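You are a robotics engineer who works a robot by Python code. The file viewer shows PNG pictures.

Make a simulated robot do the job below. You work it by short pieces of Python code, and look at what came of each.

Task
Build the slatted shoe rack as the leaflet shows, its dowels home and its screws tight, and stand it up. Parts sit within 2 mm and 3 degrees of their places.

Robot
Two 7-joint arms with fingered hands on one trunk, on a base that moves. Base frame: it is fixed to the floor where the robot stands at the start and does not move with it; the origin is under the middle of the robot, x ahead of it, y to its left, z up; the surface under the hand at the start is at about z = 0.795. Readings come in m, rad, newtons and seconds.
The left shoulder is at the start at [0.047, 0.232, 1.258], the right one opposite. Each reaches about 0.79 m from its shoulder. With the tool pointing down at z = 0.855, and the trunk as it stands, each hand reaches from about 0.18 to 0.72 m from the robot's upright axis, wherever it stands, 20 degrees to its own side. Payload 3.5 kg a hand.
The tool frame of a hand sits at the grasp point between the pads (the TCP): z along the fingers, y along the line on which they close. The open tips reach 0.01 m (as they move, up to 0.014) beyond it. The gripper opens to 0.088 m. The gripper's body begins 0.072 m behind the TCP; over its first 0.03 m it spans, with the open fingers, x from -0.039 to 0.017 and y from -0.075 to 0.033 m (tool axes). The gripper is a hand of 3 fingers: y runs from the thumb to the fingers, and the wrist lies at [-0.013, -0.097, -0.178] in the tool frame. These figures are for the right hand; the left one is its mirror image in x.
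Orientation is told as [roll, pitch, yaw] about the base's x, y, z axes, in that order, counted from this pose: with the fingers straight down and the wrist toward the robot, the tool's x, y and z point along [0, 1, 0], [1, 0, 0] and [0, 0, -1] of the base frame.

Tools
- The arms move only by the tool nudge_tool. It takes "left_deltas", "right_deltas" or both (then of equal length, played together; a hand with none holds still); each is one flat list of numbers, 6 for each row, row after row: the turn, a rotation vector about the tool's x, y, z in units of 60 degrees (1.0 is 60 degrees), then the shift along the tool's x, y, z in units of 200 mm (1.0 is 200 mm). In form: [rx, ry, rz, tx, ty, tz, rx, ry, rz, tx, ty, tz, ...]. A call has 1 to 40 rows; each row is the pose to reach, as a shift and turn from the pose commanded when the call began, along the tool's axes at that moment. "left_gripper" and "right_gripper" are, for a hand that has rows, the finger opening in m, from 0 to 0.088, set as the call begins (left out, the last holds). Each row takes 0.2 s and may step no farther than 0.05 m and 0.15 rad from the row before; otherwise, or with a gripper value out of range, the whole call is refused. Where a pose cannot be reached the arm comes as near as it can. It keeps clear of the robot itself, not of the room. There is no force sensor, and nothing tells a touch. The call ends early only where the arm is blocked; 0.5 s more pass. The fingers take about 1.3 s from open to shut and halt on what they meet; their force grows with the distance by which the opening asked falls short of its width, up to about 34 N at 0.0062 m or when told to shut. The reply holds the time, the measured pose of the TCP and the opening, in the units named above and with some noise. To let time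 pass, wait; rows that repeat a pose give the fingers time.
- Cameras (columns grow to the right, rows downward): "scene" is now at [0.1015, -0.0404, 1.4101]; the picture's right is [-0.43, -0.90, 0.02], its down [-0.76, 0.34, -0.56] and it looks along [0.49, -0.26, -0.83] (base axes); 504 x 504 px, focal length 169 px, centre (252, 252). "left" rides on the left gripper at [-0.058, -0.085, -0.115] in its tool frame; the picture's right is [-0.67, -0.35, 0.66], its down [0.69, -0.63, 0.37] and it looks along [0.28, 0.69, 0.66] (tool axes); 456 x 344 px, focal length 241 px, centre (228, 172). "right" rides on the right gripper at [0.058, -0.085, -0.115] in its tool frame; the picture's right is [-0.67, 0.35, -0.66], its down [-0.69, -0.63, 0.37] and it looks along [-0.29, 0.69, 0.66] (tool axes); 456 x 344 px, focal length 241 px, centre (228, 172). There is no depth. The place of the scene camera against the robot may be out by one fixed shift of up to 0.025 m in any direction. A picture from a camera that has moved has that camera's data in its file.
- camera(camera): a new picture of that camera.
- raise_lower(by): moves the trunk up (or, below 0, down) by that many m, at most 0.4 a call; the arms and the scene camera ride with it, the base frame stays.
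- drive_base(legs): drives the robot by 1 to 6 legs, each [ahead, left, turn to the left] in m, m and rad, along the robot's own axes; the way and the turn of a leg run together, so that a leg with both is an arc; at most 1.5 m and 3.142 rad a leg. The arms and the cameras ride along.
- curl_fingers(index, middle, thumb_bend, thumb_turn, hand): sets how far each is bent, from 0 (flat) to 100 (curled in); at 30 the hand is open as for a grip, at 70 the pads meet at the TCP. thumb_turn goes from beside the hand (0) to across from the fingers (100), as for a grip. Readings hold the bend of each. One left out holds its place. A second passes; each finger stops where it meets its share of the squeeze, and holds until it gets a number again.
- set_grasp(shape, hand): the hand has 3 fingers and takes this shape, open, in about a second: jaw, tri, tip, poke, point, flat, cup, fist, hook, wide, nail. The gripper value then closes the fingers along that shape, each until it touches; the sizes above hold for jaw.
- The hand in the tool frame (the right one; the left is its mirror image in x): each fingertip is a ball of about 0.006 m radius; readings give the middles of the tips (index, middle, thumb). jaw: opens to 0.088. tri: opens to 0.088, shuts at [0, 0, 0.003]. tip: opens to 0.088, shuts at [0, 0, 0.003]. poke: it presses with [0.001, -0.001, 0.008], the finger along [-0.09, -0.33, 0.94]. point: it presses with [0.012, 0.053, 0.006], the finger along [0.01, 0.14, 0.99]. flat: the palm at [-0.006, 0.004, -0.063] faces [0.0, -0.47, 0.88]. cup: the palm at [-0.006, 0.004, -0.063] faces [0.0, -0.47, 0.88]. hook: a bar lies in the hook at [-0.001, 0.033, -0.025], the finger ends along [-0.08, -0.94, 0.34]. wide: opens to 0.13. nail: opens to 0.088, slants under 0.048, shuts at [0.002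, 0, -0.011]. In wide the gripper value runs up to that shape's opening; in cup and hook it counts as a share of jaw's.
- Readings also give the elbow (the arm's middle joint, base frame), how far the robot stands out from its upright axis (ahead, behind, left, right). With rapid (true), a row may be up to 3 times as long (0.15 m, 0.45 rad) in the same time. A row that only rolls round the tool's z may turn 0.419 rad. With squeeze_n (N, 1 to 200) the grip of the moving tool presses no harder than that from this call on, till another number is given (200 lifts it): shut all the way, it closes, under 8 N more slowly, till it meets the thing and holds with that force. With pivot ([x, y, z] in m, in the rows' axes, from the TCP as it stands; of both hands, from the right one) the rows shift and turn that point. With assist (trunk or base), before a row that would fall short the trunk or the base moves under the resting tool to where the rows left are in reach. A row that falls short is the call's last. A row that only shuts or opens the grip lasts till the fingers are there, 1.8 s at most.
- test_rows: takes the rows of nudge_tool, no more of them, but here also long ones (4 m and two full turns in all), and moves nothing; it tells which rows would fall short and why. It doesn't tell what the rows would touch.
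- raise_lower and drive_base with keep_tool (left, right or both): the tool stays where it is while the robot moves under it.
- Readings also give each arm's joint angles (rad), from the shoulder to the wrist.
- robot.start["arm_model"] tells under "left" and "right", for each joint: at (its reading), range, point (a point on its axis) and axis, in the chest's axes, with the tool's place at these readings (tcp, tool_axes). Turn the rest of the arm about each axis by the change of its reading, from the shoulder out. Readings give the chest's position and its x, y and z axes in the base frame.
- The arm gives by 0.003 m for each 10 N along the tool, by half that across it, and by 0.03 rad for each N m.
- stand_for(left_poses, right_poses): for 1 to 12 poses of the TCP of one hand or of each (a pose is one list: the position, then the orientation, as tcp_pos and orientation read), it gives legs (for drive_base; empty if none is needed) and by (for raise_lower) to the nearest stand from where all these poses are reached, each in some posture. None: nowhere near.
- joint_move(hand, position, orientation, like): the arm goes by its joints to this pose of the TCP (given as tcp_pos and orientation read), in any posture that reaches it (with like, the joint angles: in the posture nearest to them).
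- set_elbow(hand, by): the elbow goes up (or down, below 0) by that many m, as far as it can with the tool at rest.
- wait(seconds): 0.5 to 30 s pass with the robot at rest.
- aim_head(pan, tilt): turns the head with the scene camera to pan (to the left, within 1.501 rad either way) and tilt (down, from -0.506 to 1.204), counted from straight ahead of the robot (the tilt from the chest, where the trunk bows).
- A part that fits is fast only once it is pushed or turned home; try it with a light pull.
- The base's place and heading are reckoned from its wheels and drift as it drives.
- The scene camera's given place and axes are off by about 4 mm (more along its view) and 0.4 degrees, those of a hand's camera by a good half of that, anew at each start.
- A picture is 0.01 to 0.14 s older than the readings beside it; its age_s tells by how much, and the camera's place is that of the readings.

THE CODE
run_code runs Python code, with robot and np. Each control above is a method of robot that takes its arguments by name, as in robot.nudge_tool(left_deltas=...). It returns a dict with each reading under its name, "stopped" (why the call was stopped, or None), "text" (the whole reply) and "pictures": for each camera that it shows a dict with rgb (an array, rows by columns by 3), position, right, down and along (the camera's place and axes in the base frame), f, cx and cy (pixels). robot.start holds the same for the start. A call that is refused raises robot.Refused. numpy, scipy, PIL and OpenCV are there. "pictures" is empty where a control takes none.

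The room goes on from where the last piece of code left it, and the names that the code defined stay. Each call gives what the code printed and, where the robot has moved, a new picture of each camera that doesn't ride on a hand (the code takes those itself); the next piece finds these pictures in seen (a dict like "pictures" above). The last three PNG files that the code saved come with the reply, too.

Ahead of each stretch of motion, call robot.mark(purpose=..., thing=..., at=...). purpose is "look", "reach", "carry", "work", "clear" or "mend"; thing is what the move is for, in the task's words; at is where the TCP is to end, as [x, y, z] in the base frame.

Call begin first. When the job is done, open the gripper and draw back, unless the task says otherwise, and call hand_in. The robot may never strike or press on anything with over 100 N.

Request:
begin()

```text
The code runs in /workdir/runs/start0.
clock: 0.0
left_tcp_pos: [0.4656, -0.0479, 1.1267]
left_orientation: [0.001, 0.003, 0.002]
left_grip_width: 0.0879
left_shape: jaw
left_bend: [30.0, 30.0, 30.0, 97.0]
left_fingertips: [[-0.0051, 0.0492, 0.0024], [0.0093, 0.0496, 0.0028], [0.0, -0.0494, 0.0011]]
left_joint angles: [1.934, 0.557, -1.504, 1.765, 1.738, -1.656, 2.185]
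left_elbow: [0.3325, 0.2486, 1.3576]
right_tcp_pos: [0.3508, -0.3844, 1.077]
right_orientation: [0.002, 0.002, -0.001]
right_grip_width: 0.0875
right_shape: jaw
right_bend: [30.0, 30.0, 30.0, 97.0]
right_fingertips: [[0.0046, 0.0492, 0.0019], [-0.0085, 0.0495, 0.0035], [-0.0005, -0.0506, 0.0007]]
right_joint angles: [0.012, 2.548, -0.461, 2.377, 0.798, -0.175, 1.712]
right_elbow: [0.0679, -0.4189, 1.4731]
trunk travel left (down, up): [-0.31, 0.145]
robot x, y, heading: [-0.0016, -0.0002, 0.009]
stands out: [0.529, 0.23, 0.313, 0.492]
chest position: [-0.0102, -0.0014, 1.2348]
chest axes: [[0.9982, 0.0001, -0.0593], [0.0, 1.0, 0.0013], [0.0593, -0.0013, 0.9982]]
head pan, tilt: [-0.443, 0.927]
at 0 s; pictures: scene
```

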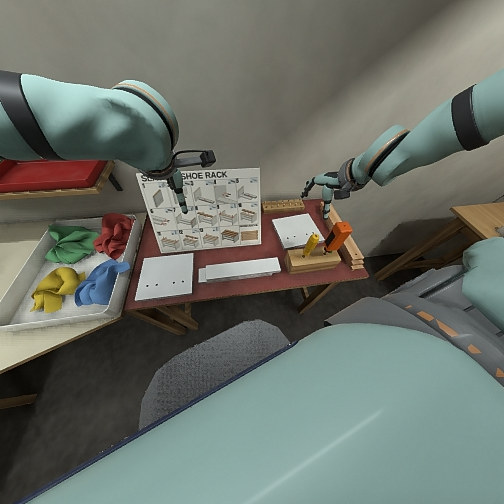

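```python
from PIL import Image
import cv2, os, json
print(robot.start.keys())
print(robot.start['text'] if 'text' in robot.start else '')
print(json.dumps(robot.start['arm_model'], default=lambda o: np.asarray(o).tolist()))
def save(pic,name,scale=2):
    im=Image.fromarray(np.asarray(pic['rgb']).astype(np.uint8))
    im=im.resize((im.width*scale,im.height*scale),Image.LANCZOS); im.save(name)
P={}
for c in ['scene','left','right']:
    r=robot.camera(camera=c)
    P[c]=r['pictures'][c]
    print(c,{k:v for k,v in P[c].items() if k!='rgb'})
    save(P[c],f'{c}0.png',3 if c!='scene' else 2)
```

```text
dict_keys(['stopped', 'text', 'clock', 'left_tcp_pos', 'left_orientation', 'left_grip_width', 'left_shape', 'left_bend', 'left_fingertips', 'left_joint angles', 'left_elbow', 'right_tcp_pos', 'right_orientation', 'right_grip_width', 'right_shape', 'right_bend', 'right_fingertips', 'right_joint angles', 'right_elbow', 'trunk travel left (down, up)', 'robot x, y, heading', 'stands out', 'chest position', 'chest axes', 'head pan, tilt', 'pictures', 'arm_model'])
clock: 0.0
left_tcp_pos: [0.4656, -0.0479, 1.1267]
left_orientation: [0.001, 0.003, 0.002]
left_grip_width: 0.0879
left_shape: jaw
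left_bend: [30.0, 30.0, 30.0, 97.0]
left_fingertips: [[-0.0051, 0.0492, 0.0024], [0.0093, 0.0496, 0.0028], [0.0, -0.0494, 0.0011]]
left_joint angles: [1.934, 0.557, -1.504, 1.765, 1.738, -1.656, 2.185]
left_elbow: [0.3325, 0.2486, 1.3576]
right_tcp_pos: [0.3508, -0.3844, 1.077]
right_orientation: [0.002, 0.002, -0.001]
right_grip_width: 0.0875
right_shape: jaw
right_bend: [30.0, 30.0, 30.0, 97.0]
right_fingertips: [[0.0046, 0.0492, 0.0019], [-0.0085, 0.0495, 0.0035], [-0.0005, -0.0506, 0.0007]]
right_joint angles: [0.012, 2.548, -0.461, 2.377, 0.798, -0.175, 1.712]
right_elbow: [0.0679, -0.4189, 1.4731]
trunk travel left (down, up): [-0.31, 0.145]
robot x, y, heading: [-0.0016, -0.0002, 0.009]
stands out: [0.529, 0.23, 0.313, 0.492]
chest position: [-0.0102, -0.0014, 1.2348]
chest axes: [[0.9982, 0.0001, -0.0593], [0.0, 1.0, 0.0013], [0.0593, -0.0013, 0.9982]]
head pan, tilt: [-0.443, 0.927]
{"left": {"at": [1.93435, 0.55676, -1.50378, 1.7647, 1.73835, -1.65597, 2.18428], "range": [[-1.15192, 2.96706], [-0.40143, 2.56563], [-2.56563, 2.56563], [0.03491, 2.51327], [-2.86234, 2.86234], [-2.86234, 2.86234], [-3.00197, 3.00197]], "point": [[0.0375, 0.1747, 0.0009], [0.056, 0.2341, 0.0266], [0.1376, 0.2469, 0.0632], [0.3342, 0.2488, 0.1446], [0.3642, 0.1581, 0.1359], [0.371, -0.0317, 0.0944], [0.4067, -0.0318, 0.0526]], "axis": [[0.0005, -0.9557, -0.2942], [-0.3574, -0.275, 0.8926], [-0.9032, -0.1414, -0.4052], [0.3725, 0.2107, -0.9038], [-0.0352, 0.9764, 0.2132], [-0.8632, 0.4986, -0.0797], [-0.6488, 0.0014, 0.7609]], "slides": [false, false, false, false, false, false, false], "tcp": [0.4784, -0.0447, -0.0772], "tool_axes": [[0.0001, 1.0, -0.0018], [0.9982, 0.0, 0.0602], [0.0602, -0.0018, -0.9982]]}, "right": {"at": [0.01257, 2.54818, -0.46059, 2.37661, 0.79796, -0.17541, 1.71217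], "range": [[-1.15192, 2.96706], [-0.40143, 2.56563], [-2.56563, 2.56563], [0.03491, 2.51327], [-2.86234, 2.86234], [-2.86234, 2.86234], [-3.00197, 3.00197]], "point": [[0.0374, -0.1714, 0.0013], [0.0377, -0.2388, 0.0014], [0.0368, -0.2892, 0.0764], [0.0608, -0.4174, 0.2445], [0.1371, -0.4225, 0.1865], [0.2596, -0.3934, 0.0384], [0.2953, -0.3935, -0.0034]], "axis": [[-0.0007, -0.9549, 0.2968], [-0.9999, -0.0036, -0.014], [-0.0096, -0.558, 0.8298], [0.4347, 0.7449, 0.506], [0.6305, 0.1494, -0.7617], [0.9768, 0.1221, 0.1759], [0.6491, -0.0011, -0.7607]], "slides": [false, false, false, false, false, false, false], "tcp": [0.3671, -0.381, -0.1332], "tool_axes": [[0.0001, 1.0, -0.0013], [0.9982, -0.0001, 0.0606], [0.0606, -0.0013, -0.9982]]}}
scene {'position': array([ 0.1015, -0.0404,  1.4101]), 'right': array([-0.4281, -0.9034,  0.0242]), 'down': array([-0.7567,  0.3436, -0.5561]), 'along': array([ 0.4941, -0.2564, -0.8307]), 'f': 169.2, 'cx': 252.0, 'cy': 252.0, 'age_s': 0.096}
left {'position': array([ 0.3793, -0.1051,  1.2416]), 'right': array([-0.3498, -0.6701, -0.6547]), 'down': array([-0.6293,  0.6858, -0.3657]), 'along': array([ 0.694 ,  0.284 , -0.6615]), 'f': 240.9, 'cx': 228.0, 'cy': 172.0, 'age_s': 0.102}
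right {'position': array([ 0.2634, -0.3255,  1.191 ]), 'right': array([ 0.3486, -0.6697,  0.6557]), 'down': array([-0.6297, -0.6856, -0.3654]), 'along': array([ 0.6943, -0.2855, -0.6606]), 'f': 240.9, 'cx': 228.0, 'cy': 172.0, 'age_s': 0.082}
at 0 s; pictures: scene0.png, left0.png, right0.png
```

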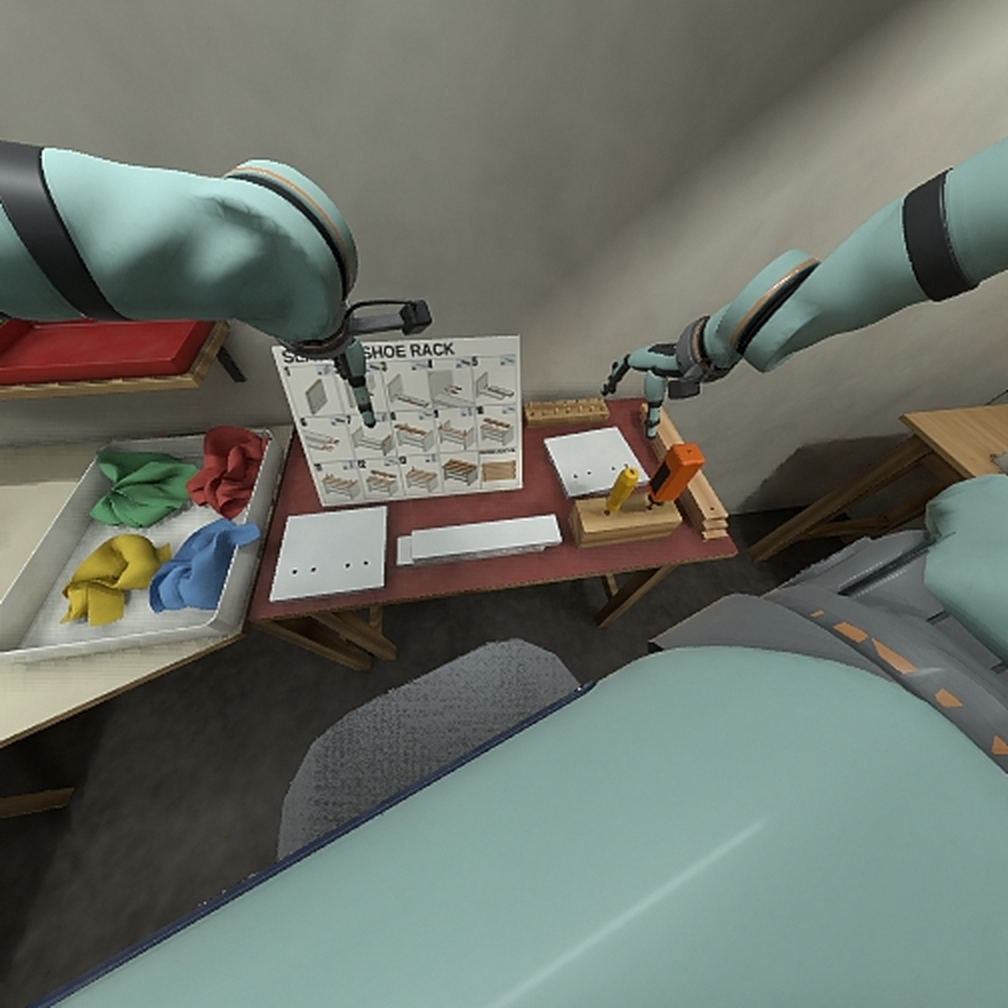

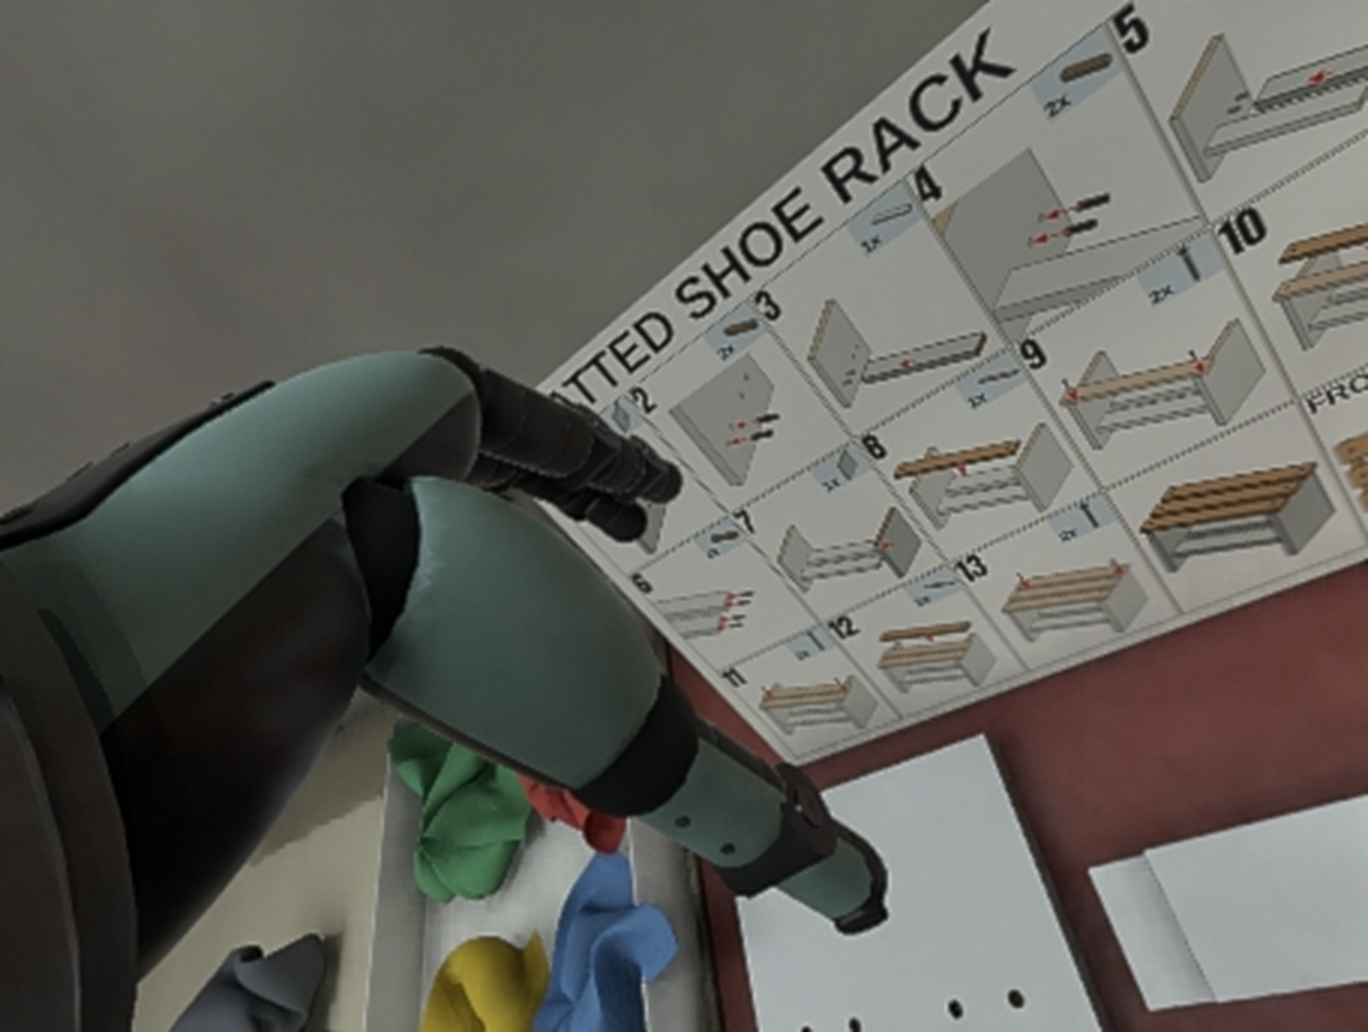

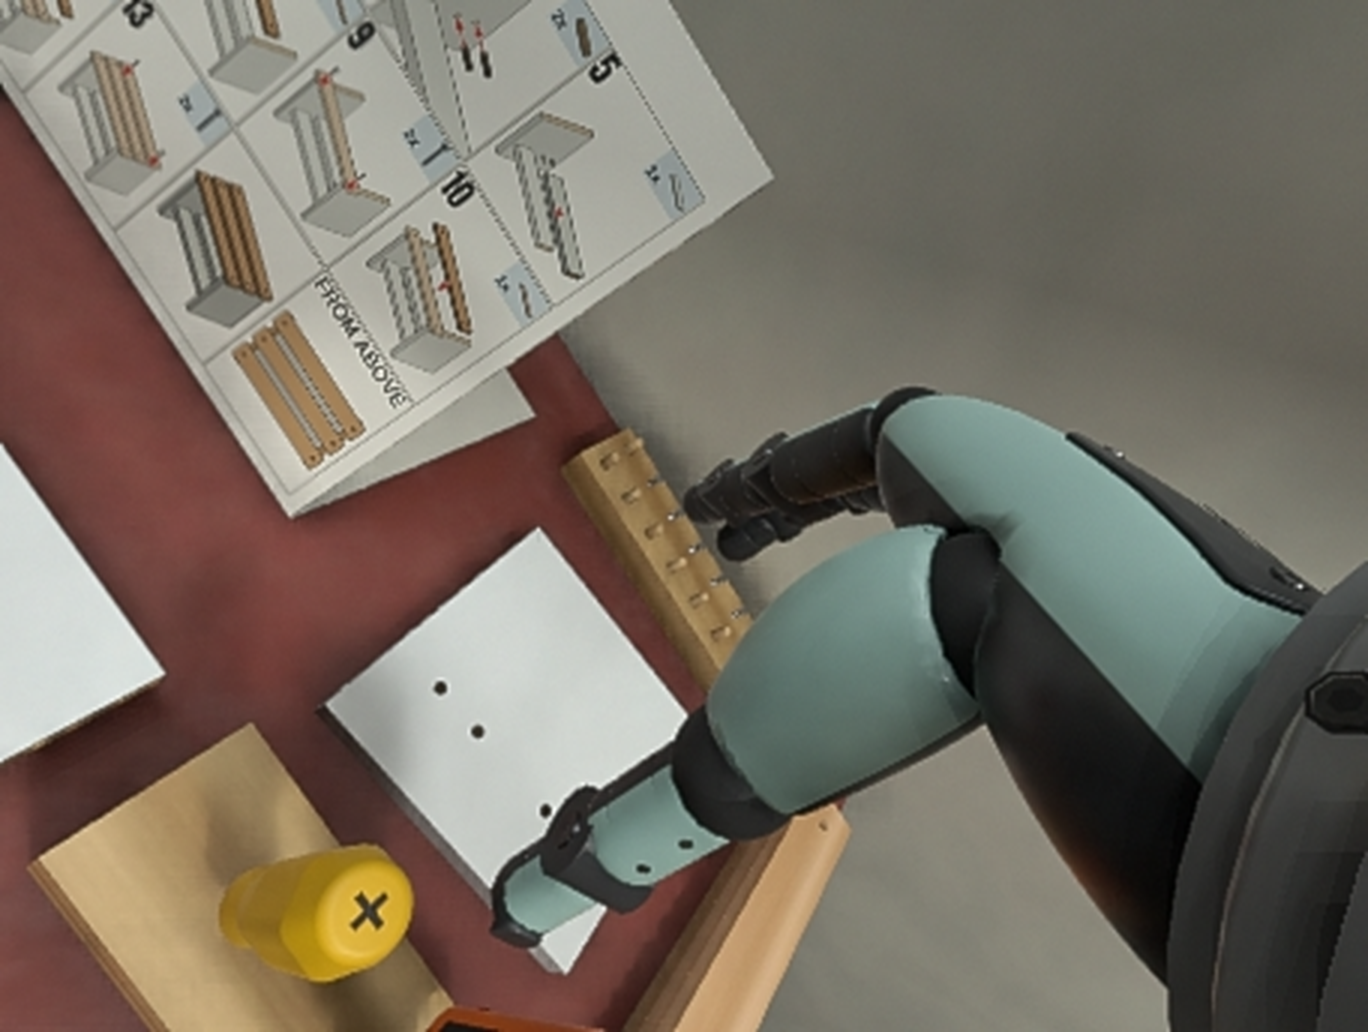

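```python
def grab(c,n=6):
    ims=[];p=None
    for i in range(n):
        p=robot.camera(camera=c)['pictures'][c]; ims.append(np.asarray(p['rgb']).astype(np.float32))
    p=dict(p); p['rgb']=np.mean(ims,0); return p
def crop(p,box,name,scale=6):
    a=np.clip(p['rgb'],0,255).astype(np.uint8)
    im=Image.fromarray(a).crop(box); im=im.resize((im.width*scale,im.height*scale),Image.BICUBIC); im.save(name)
S=grab('scene',8); L=grab('left',8); R=grab('right',8)
crop(S,(120,160,270,310),'a.png',8)
crop(S,(240,180,390,300),'b.png',9)
crop(L,(170,0,456,270),'c.png',5)
```

```text
at 0 s; pictures: a.png, b.png, c.png
```

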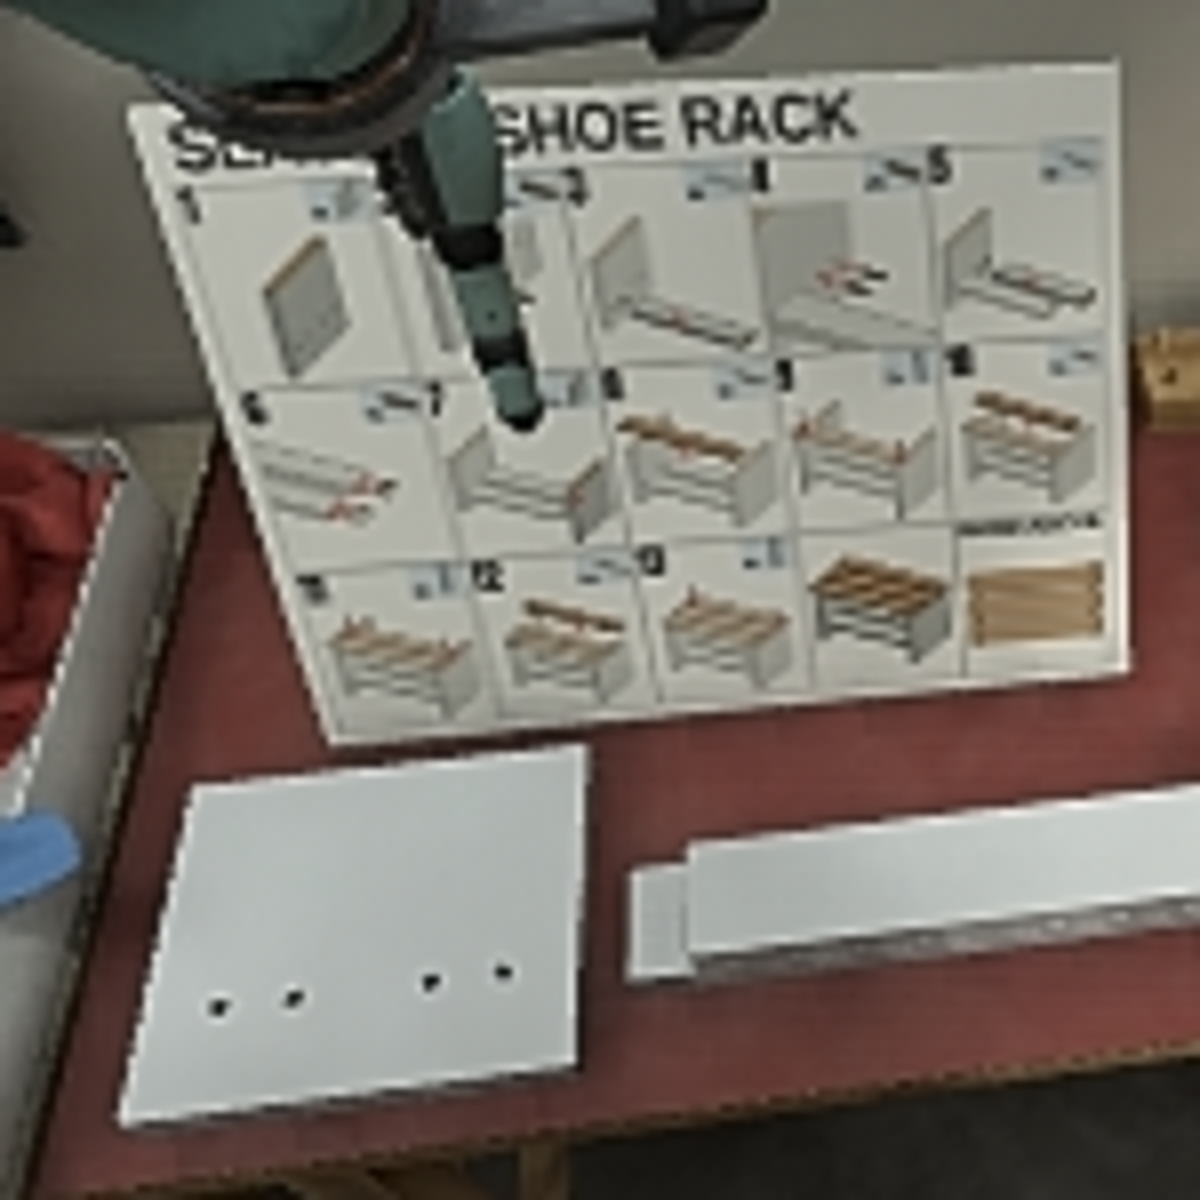

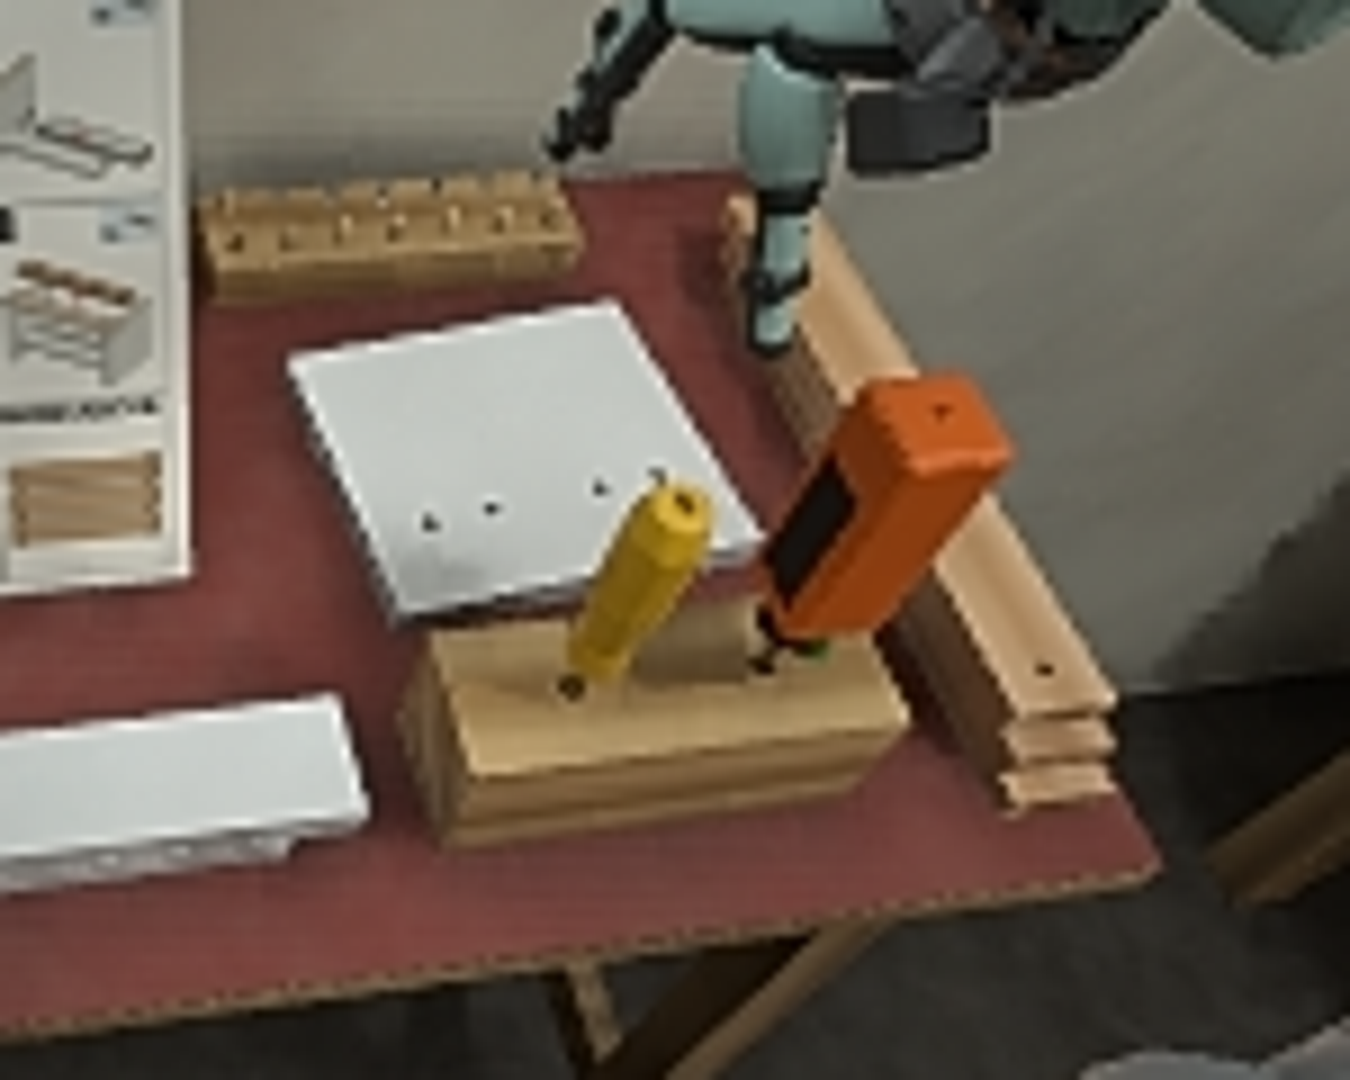

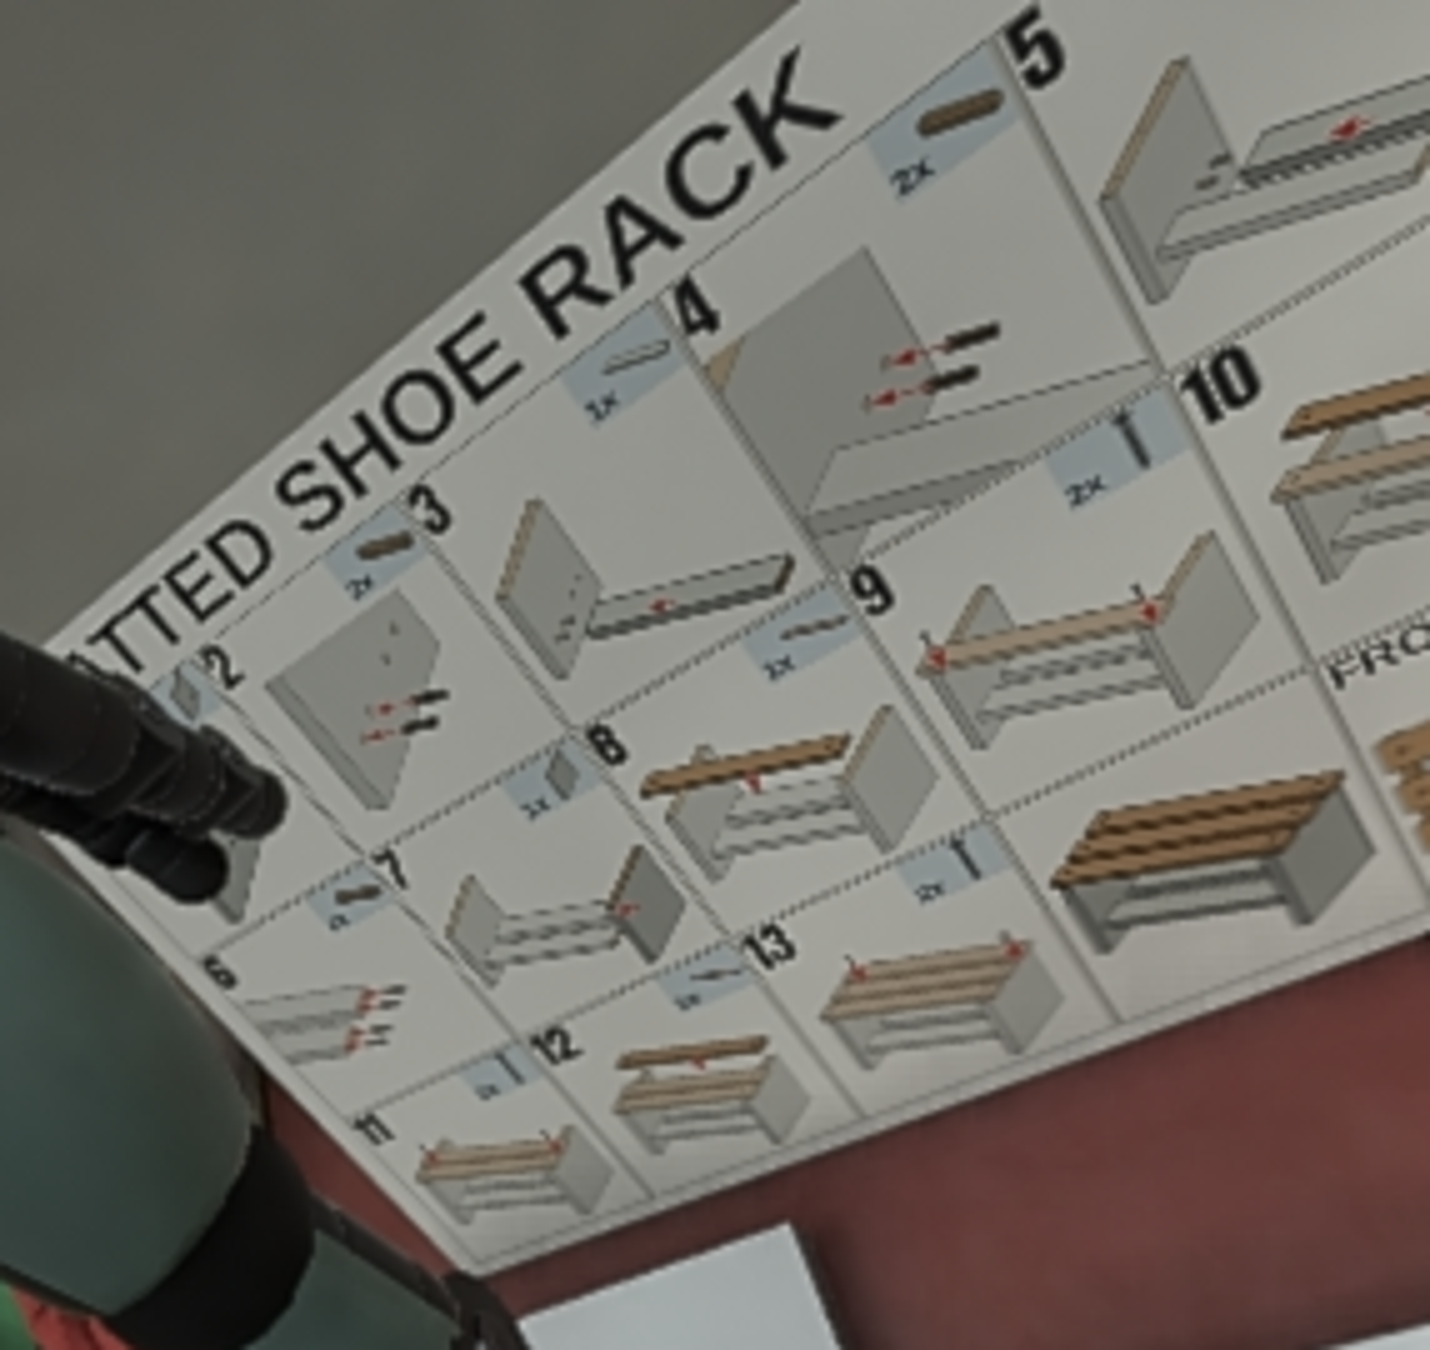

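```python
def ray(p,u,v):
    d=np.array(p['along'])+np.array(p['right'])*(u-p['cx'])/p['f']+np.array(p['down'])*(v-p['cy'])/p['f']
    return np.array(p['position'],float),d/np.linalg.norm(d)
def onz(p,u,v,z):
    o,d=ray(p,u,v); return o+d*(z-o[2])/d[2]
def proj(p,X):
    X=np.asarray(X,float)-np.array(p['position']); z=X@np.array(p['along'])
    return np.stack([p['cx']+p['f']*(X@np.array(p['right']))/z, p['cy']+p['f']*(X@np.array(p['down']))/z],-1)
def tri(obs):
    A=np.zeros((3,3));b=np.zeros(3)
    for p,u,v in obs:
        o,d=ray(p,u,v);M=np.eye(3)-np.outer(d,d);A+=M;b+=M@o
    X=np.linalg.solve(A,b)
    return X,[np.round(proj(p,X)-[u,v],2).tolist() for p,u,v in obs]
def ortho(p,z,xr,yr,res,name=None,grid=0.05):
    xs=np.arange(xr[1],xr[0],-res); ys=np.arange(yr[1],yr[0],-res)
    X,Y=np.meshgrid(xs,ys,indexing='ij'); Pn=np.stack([X,Y,np.full_like(X,z)],-1)
    uv=proj(p,Pn).astype(np.float32)-0.5
    im=cv2.remap(np.clip(p['rgb'],0,255).astype(np.uint8),uv[...,0],uv[...,1],cv2.INTER_CUBIC)
    if grid:
        for x in np.arange(np.ceil(xr[0]/grid)*grid,xr[1],grid):
            r=int(round((xr[1]-x)/res)); cv2.line(im,(0,r),(12,r),(255,255,0),1); cv2.putText(im,f'{x:.3f}',(14,r+4),0,0.4,(255,255,0),1)
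            for y in np.arange(np.ceil(yr[0]/grid)*grid,yr[1],grid):
                c=int(round((yr[1]-y)/res)); cv2.drawMarker(im,(c,r),(0,255,255),cv2.MARKER_CROSS,5,1)
        for y in np.arange(np.ceil(yr[0]/grid)*grid,yr[1],grid):
            c=int(round((yr[1]-y)/res)); cv2.putText(im,f'{y:.3f}',(c-18,12),0,0.4,(255,255,0),1)
    if name: Image.fromarray(im).save(name)
    return im
ortho(S,0.811,(0.05,0.85),(-0.85,0.35),0.0009,'a.png')
ortho(L,0.811,(0.3,0.8),(-0.4,0.3),0.0006,'b.png')
ortho(R,0.811,(0.15,0.75),(-0.8,-0.15),0.0006,'c.png')
```

```text
at 0 s; pictures: a.png, b.png, c.png
```

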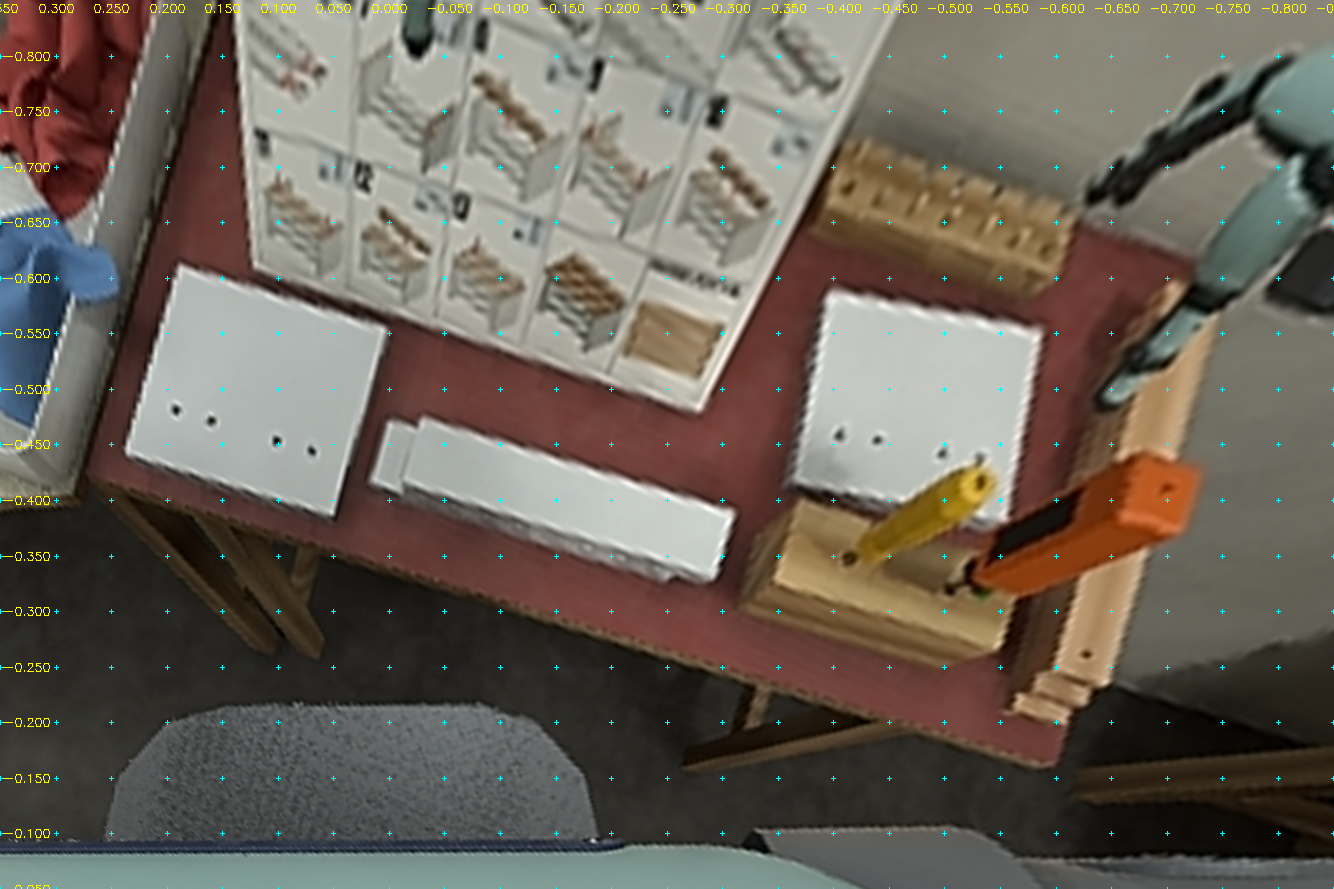

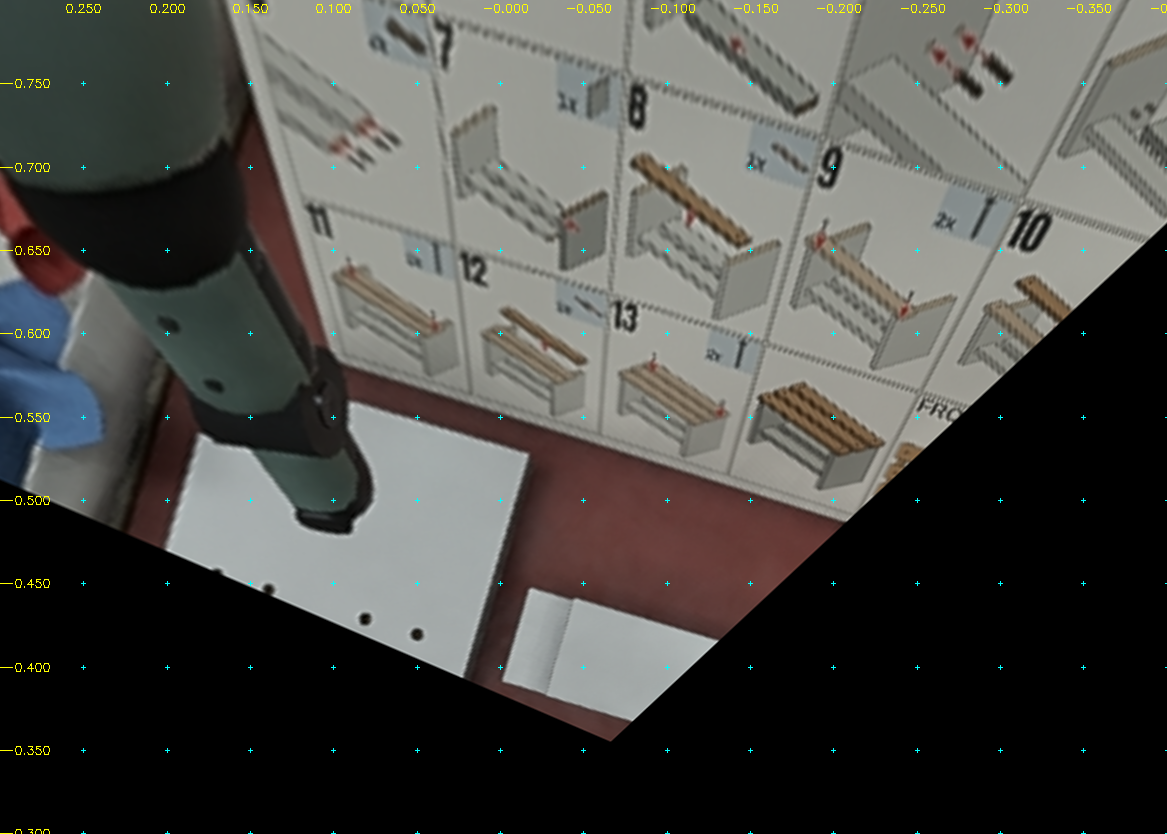

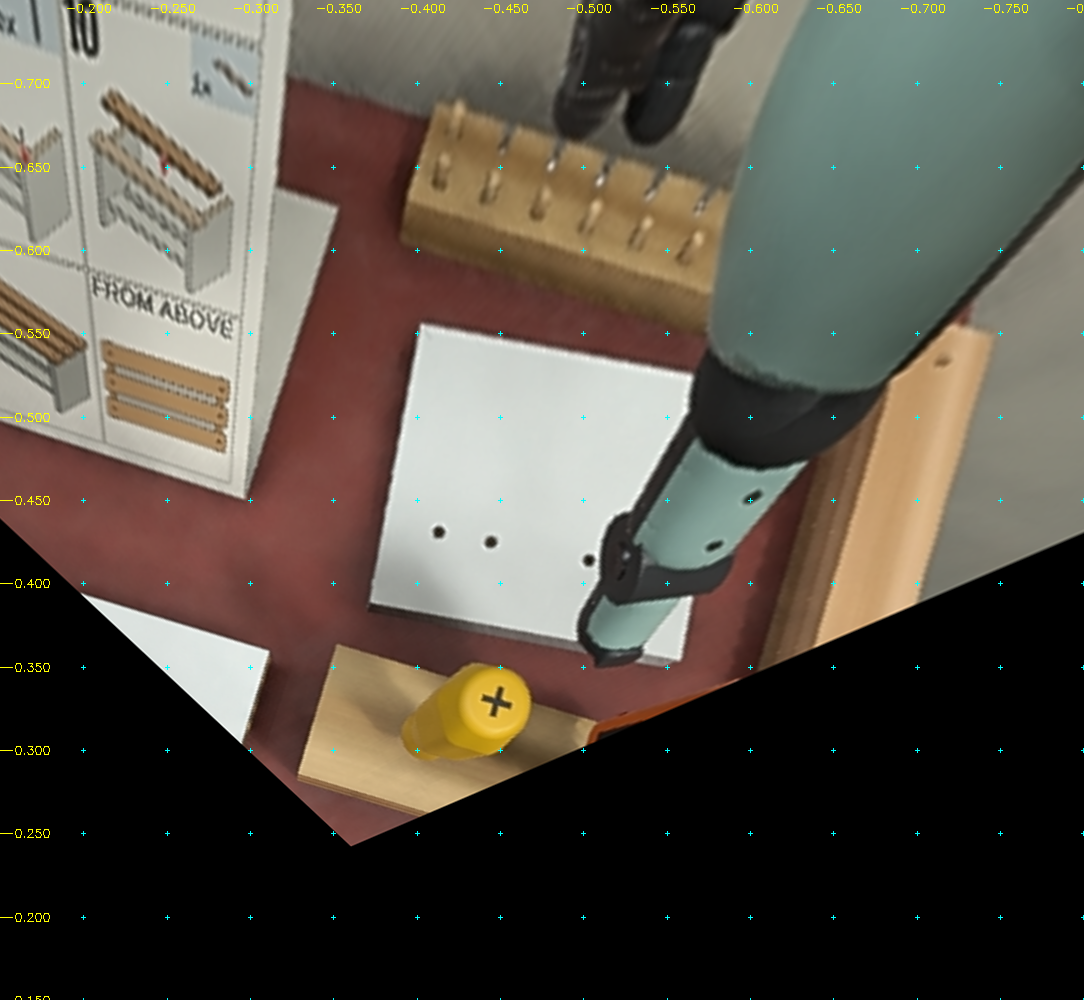

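```python
import time,datetime
print(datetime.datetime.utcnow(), os.cpu_count())
def zoom(p,box,name,scale=8,step=10,gain=1.0,marks=None):
    a=np.clip(np.asarray(p['rgb'])*gain,0,255).astype(np.uint8)
    im=Image.fromarray(a).crop(box); im=np.array(im.resize((im.width*scale,im.height*scale),Image.BICUBIC))
    for u in range(int(np.ceil(box[0]/step)*step),box[2],step):
        c=(u-box[0])*scale; cv2.line(im,(c,0),(c,8),(255,255,0),1); cv2.putText(im,str(u),(c-12,20),0,0.4,(255,255,0),1)
        for v in range(int(np.ceil(box[1]/step)*step),box[3],step):
            cv2.drawMarker(im,(c,(v-box[1])*scale),(0,255,255),cv2.MARKER_CROSS,3,1)
    for v in range(int(np.ceil(box[1]/step)*step),box[3],step):
        r=(v-box[1])*scale; cv2.line(im,(0,r),(8,r),(255,255,0),1); cv2.putText(im,str(v),(10,r+4),0,0.4,(255,255,0),1)
    if marks is not None:
        for m in np.asarray(marks).reshape(-1,2):
            cv2.drawMarker(im,(int(round((m[0]-box[0])*scale)),int(round((m[1]-box[1])*scale))),(255,0,255),cv2.MARKER_CROSS,9,1)
    if name: Image.fromarray(im).save(name)
    return im
zoom(R,(0,130,260,344),'a.png',5,20,1.3)
zoom(L,(230,200,456,344),'b.png',6,20,1.3)
import robot as _r
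```

```text
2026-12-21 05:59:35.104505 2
Traceback (most recent call last):
  File "code4", line 20, in <module>
    import robot as _r
ModuleNotFoundError: No module named 'robot'
at 0 s; pictures: a.png, b.png
```

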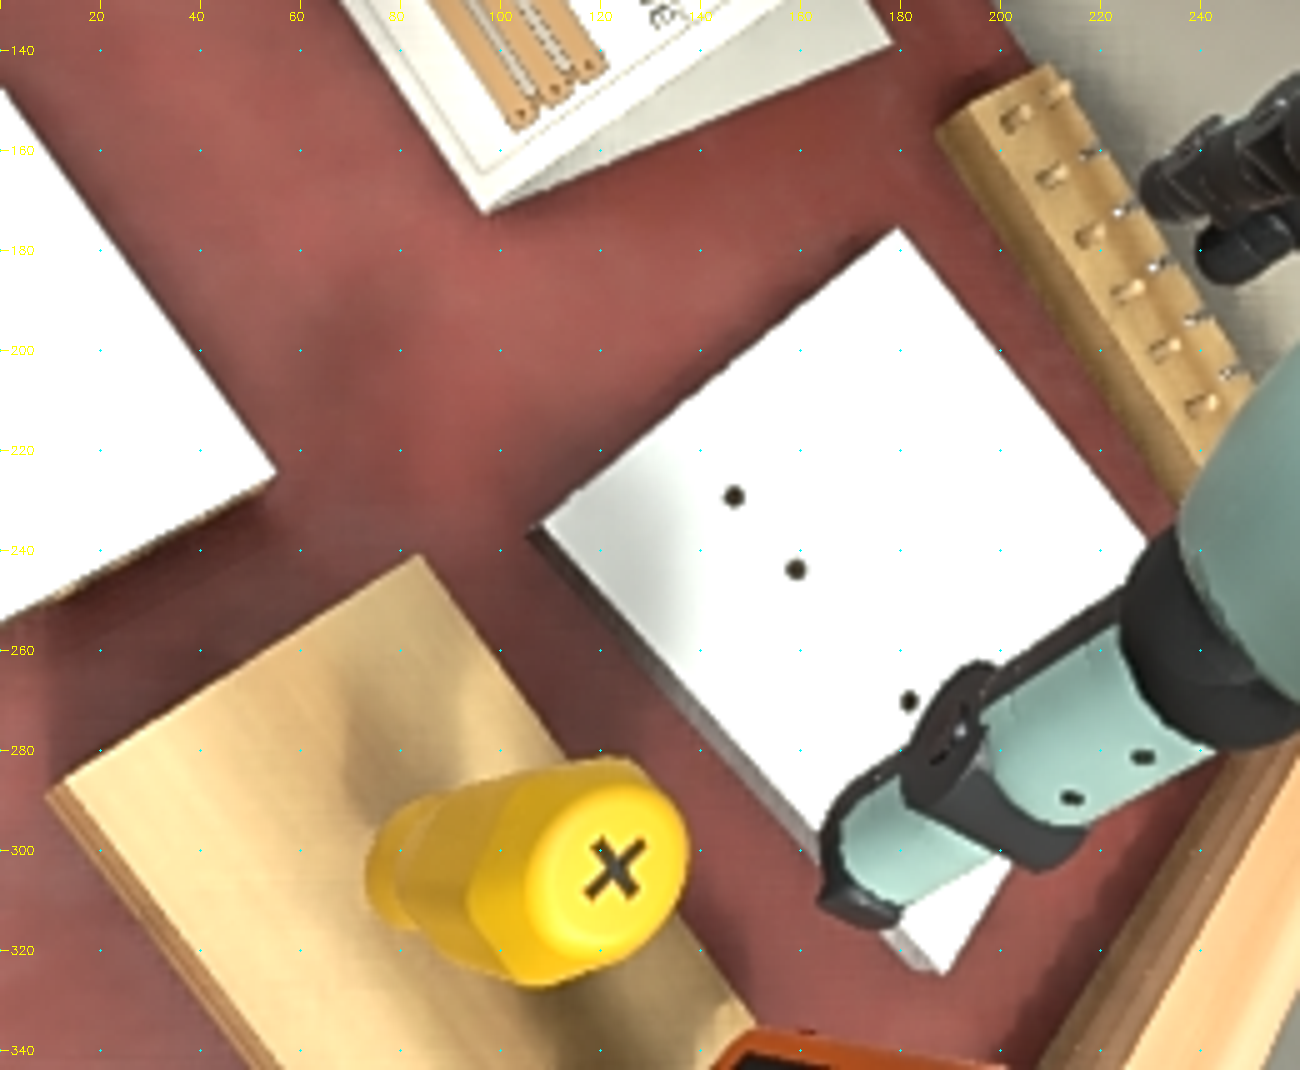

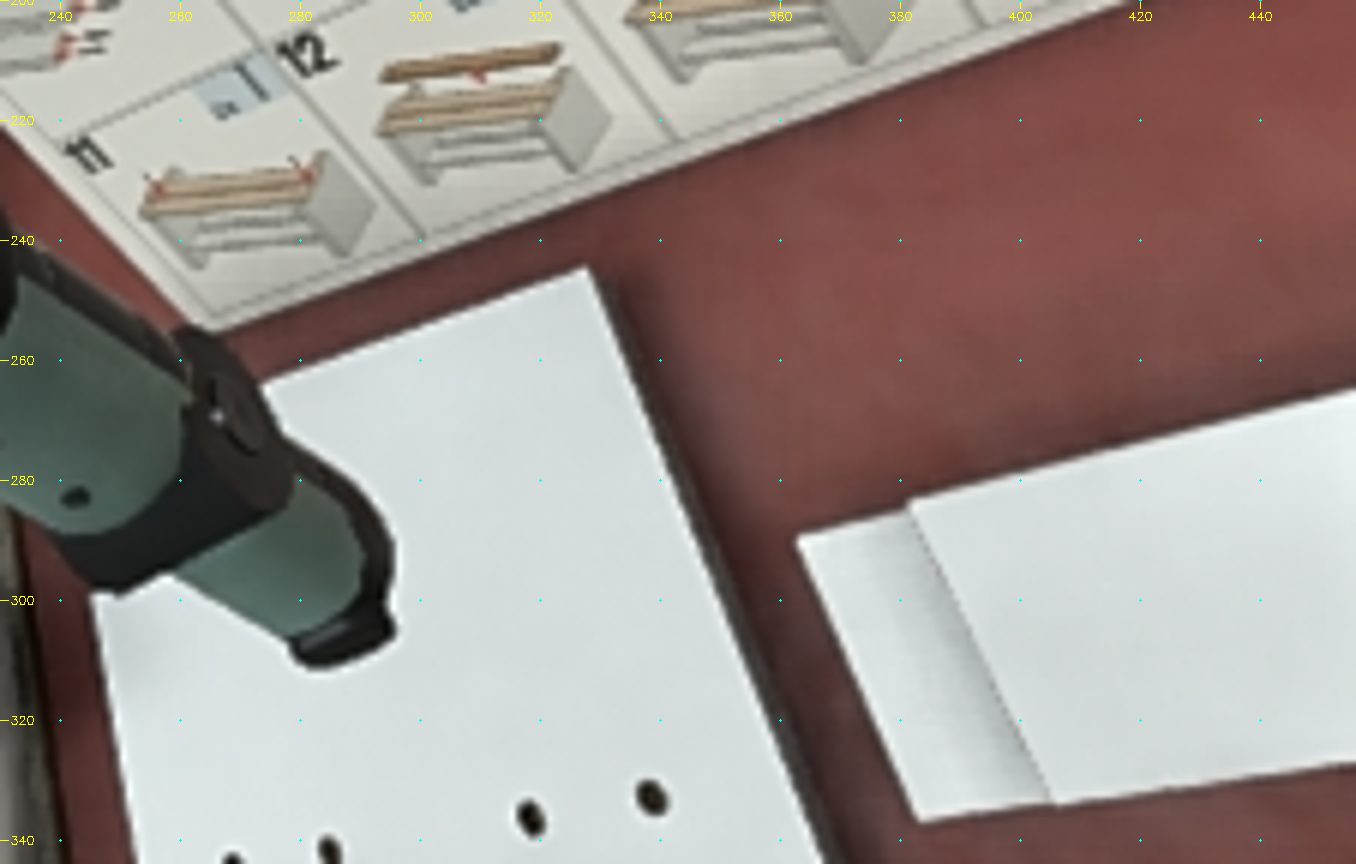

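```python
from scipy.optimize import least_squares
from scipy.spatial.transform import Rotation as Rot
pts={
'Bh1':[('R',146.8,229.2),('S',287.8,238.1)],'Bh2':[('R',159.2,243.8),('S',294.6,236.4)],'Bh3':[('R',181.8,270.2),('S',306.7,234.1)],
'Bfl':[('R',179.5,175.3),('S',272.2,219.8)],'Bnl':[('R',108,234.5),('S',284.1,248.3)],'Bnr':[('R',189,324.7),('S',325,240)],
'Lbr':[('R',97,172.5),('S',261.4,244)],'Ltr':[('R',258,59.3),('S',260,167.75)],'rail_fr':[('R',55.3,224),('S',277.2,257.3)],'ytop':[('R',123,304),('S',316.1,235.6)],
'Ah4':[('L',338.5,332.8),('S',183,281.5)],'Ah3':[('L',318.4,336.4),('S',173.9,282.75)],'Ah2':[('L',284.8,342),('S',156.75,284.75)],
'Afr':[('L',327.7,244.2),('S',193.5,253.1)],'Lbl':[('L',266,255.3),('S',161.4,253.1)],
'rail2_fl':[('L',362.7,289.3),('S',120+630/8,160+872/8)],'rail2_nl':[('L',383,337),('S',120+628/8,160+981/8)],
'rail_fl':[('L',381.3,283.3),('S',120+688/8,160+845/8)],'rail_nl':[('L',405.5,334),('S',120+694/8,160+957/8)],
'g1':[('L',170+1163/5,378/5),('R',465/3,157/3),('S',120+942/8,160+348/8)],
'g2':[('L',170+1312/5,665/5),('R',326/3,268/3),('S',120+954/8,160+521/8)],
'g3':[('L',170+988/5,817/5),('R',232/3,126/3),('S',120+802/8,160+535/8)],
'tipT_L':[('S',120+522/8,160+422/8)],
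}
def adj(p,dt,dr):
    q=dict(p); M=Rot.from_rotvec(dr).as_matrix()
    q['position']=np.array(p['position'])+dt
    for k in('right','down','along'): q[k]=M@np.array(p[k])
    return q
names=[k for k in pts if len(pts[k])>1]
def res(x):
    C={'S':adj(S,x[:3],x[3:6]),'L':adj(L,x[6:9],x[9:12]),'R':adj(R,x[12:15],x[15:18])}
    r=[]
    for k in names:
        X,e=tri([(C[c],u,v) for c,u,v in pts[k]])
        for c,u,v in pts[k]: r+=list((proj(C[c],X)-[u,v])/0.4)
    r+=list(x[:3]/0.02)+list(x[3:6]/0.005)+list(x[6:9]/0.002)+list(x[9:12]/0.004)+list(x[12:15]/0.002)+list(x[15:18]/0.004)
    return np.array(r)
s=least_squares(res,np.zeros(18)); x=s.x; print(np.round(x,4), np.std(s.fun))
C={'S':adj(S,x[:3],x[3:6]),'L':adj(L,x[6:9],x[9:12]),'R':adj(R,x[12:15],x[15:18])}
for k in names:
    X,e=tri([(C[c],u,v) for c,u,v in pts[k]]); print(k,np.round(X,4),e)
```

```text
[-0.0147 -0.011  -0.01   -0.0036  0.0053 -0.0036 -0.0013  0.0008 -0.0002
  0.0054  0.0008  0.0011  0.0015 -0.0007  0.0003 -0.0027 -0.0038 -0.0006] 0.6612194842399297
Bh1 [ 0.4357 -0.4157  0.808 ] [[-0.01, 0.05], [-0.02, -0.02]]
Bh2 [ 0.4275 -0.4453  0.814 ] [[0.07, -0.17], [0.04, 0.04]]
Bh3 [ 0.4171 -0.5047  0.8122] [[0.04, -0.12], [0.04, 0.02]]
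Bfl [ 0.5583 -0.4034  0.8139] [[-0.05, 0.05], [-0.02, -0.04]]
Bnl [ 0.3955 -0.3734  0.8042] [[0.3, -0.78], [0.2, 0.17]]
Bnr [ 0.3579 -0.5636  0.8073] [[0.09, 0.35], [-0.11, -0.02]]
Lbr [ 0.4624 -0.2973  0.7961] [[0.09, -0.14], [0.03, 0.03]]
Ltr [ 0.606  -0.3429  1.0586] [[0.45, -0.16], [-0.06, 0.18]]
rail_fr [ 0.3597 -0.3132  0.8248] [[-0.04, 0.1], [-0.02, -0.03]]
ytop [ 0.3004 -0.392   0.9892] [[0.01, 0.09], [-0.01, -0.01]]
Ah4 [0.4177 0.0521 0.8151] [[-0.06, 0.03], [0.03, -0.01]]
Ah3 [0.4267 0.0831 0.815 ] [[-0.01, 0.03], [0.01, -0.01]]
Ah2 [0.4437 0.1398 0.8167] [[0.14, 0.03], [-0.06, -0.03]]
Afr [ 0.5257 -0.0147  0.8133] [[0.09, -0.01], [-0.03, -0.01]]
Lbl [0.5854 0.1039 0.8043] [[-0.71, -0.0], [0.37, 0.12]]
rail2_fl [ 0.4463 -0.0144  0.8113] [[-0.4, 0.1], [0.16, -0.01]]
rail2_nl [0.3898 0.0018 0.8148] [[-0.3, 0.07], [0.12, -0.01]]
rail_fl [ 0.4372 -0.0442  0.8308] [[-0.23, 0.07], [0.09, -0.01]]
rail_nl [ 0.3812 -0.0284  0.8302] [[0.81, -0.1], [-0.25, 0.0]]
g1 [ 0.5751 -0.2381  0.9579] [[0.09, 0.37], [-0.79, 0.61], [-0.04, -0.52]]
g2 [ 0.5336 -0.2249  0.88  ] [[-0.58, 0.12], [-0.19, -0.1], [0.18, -0.03]]
g3 [ 0.5568 -0.1484  0.8808] [[1.16, -0.13], [0.22, 0.21], [-0.42, -0.1]]
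at 0 s; pictures: none, as the robot has not moved
```

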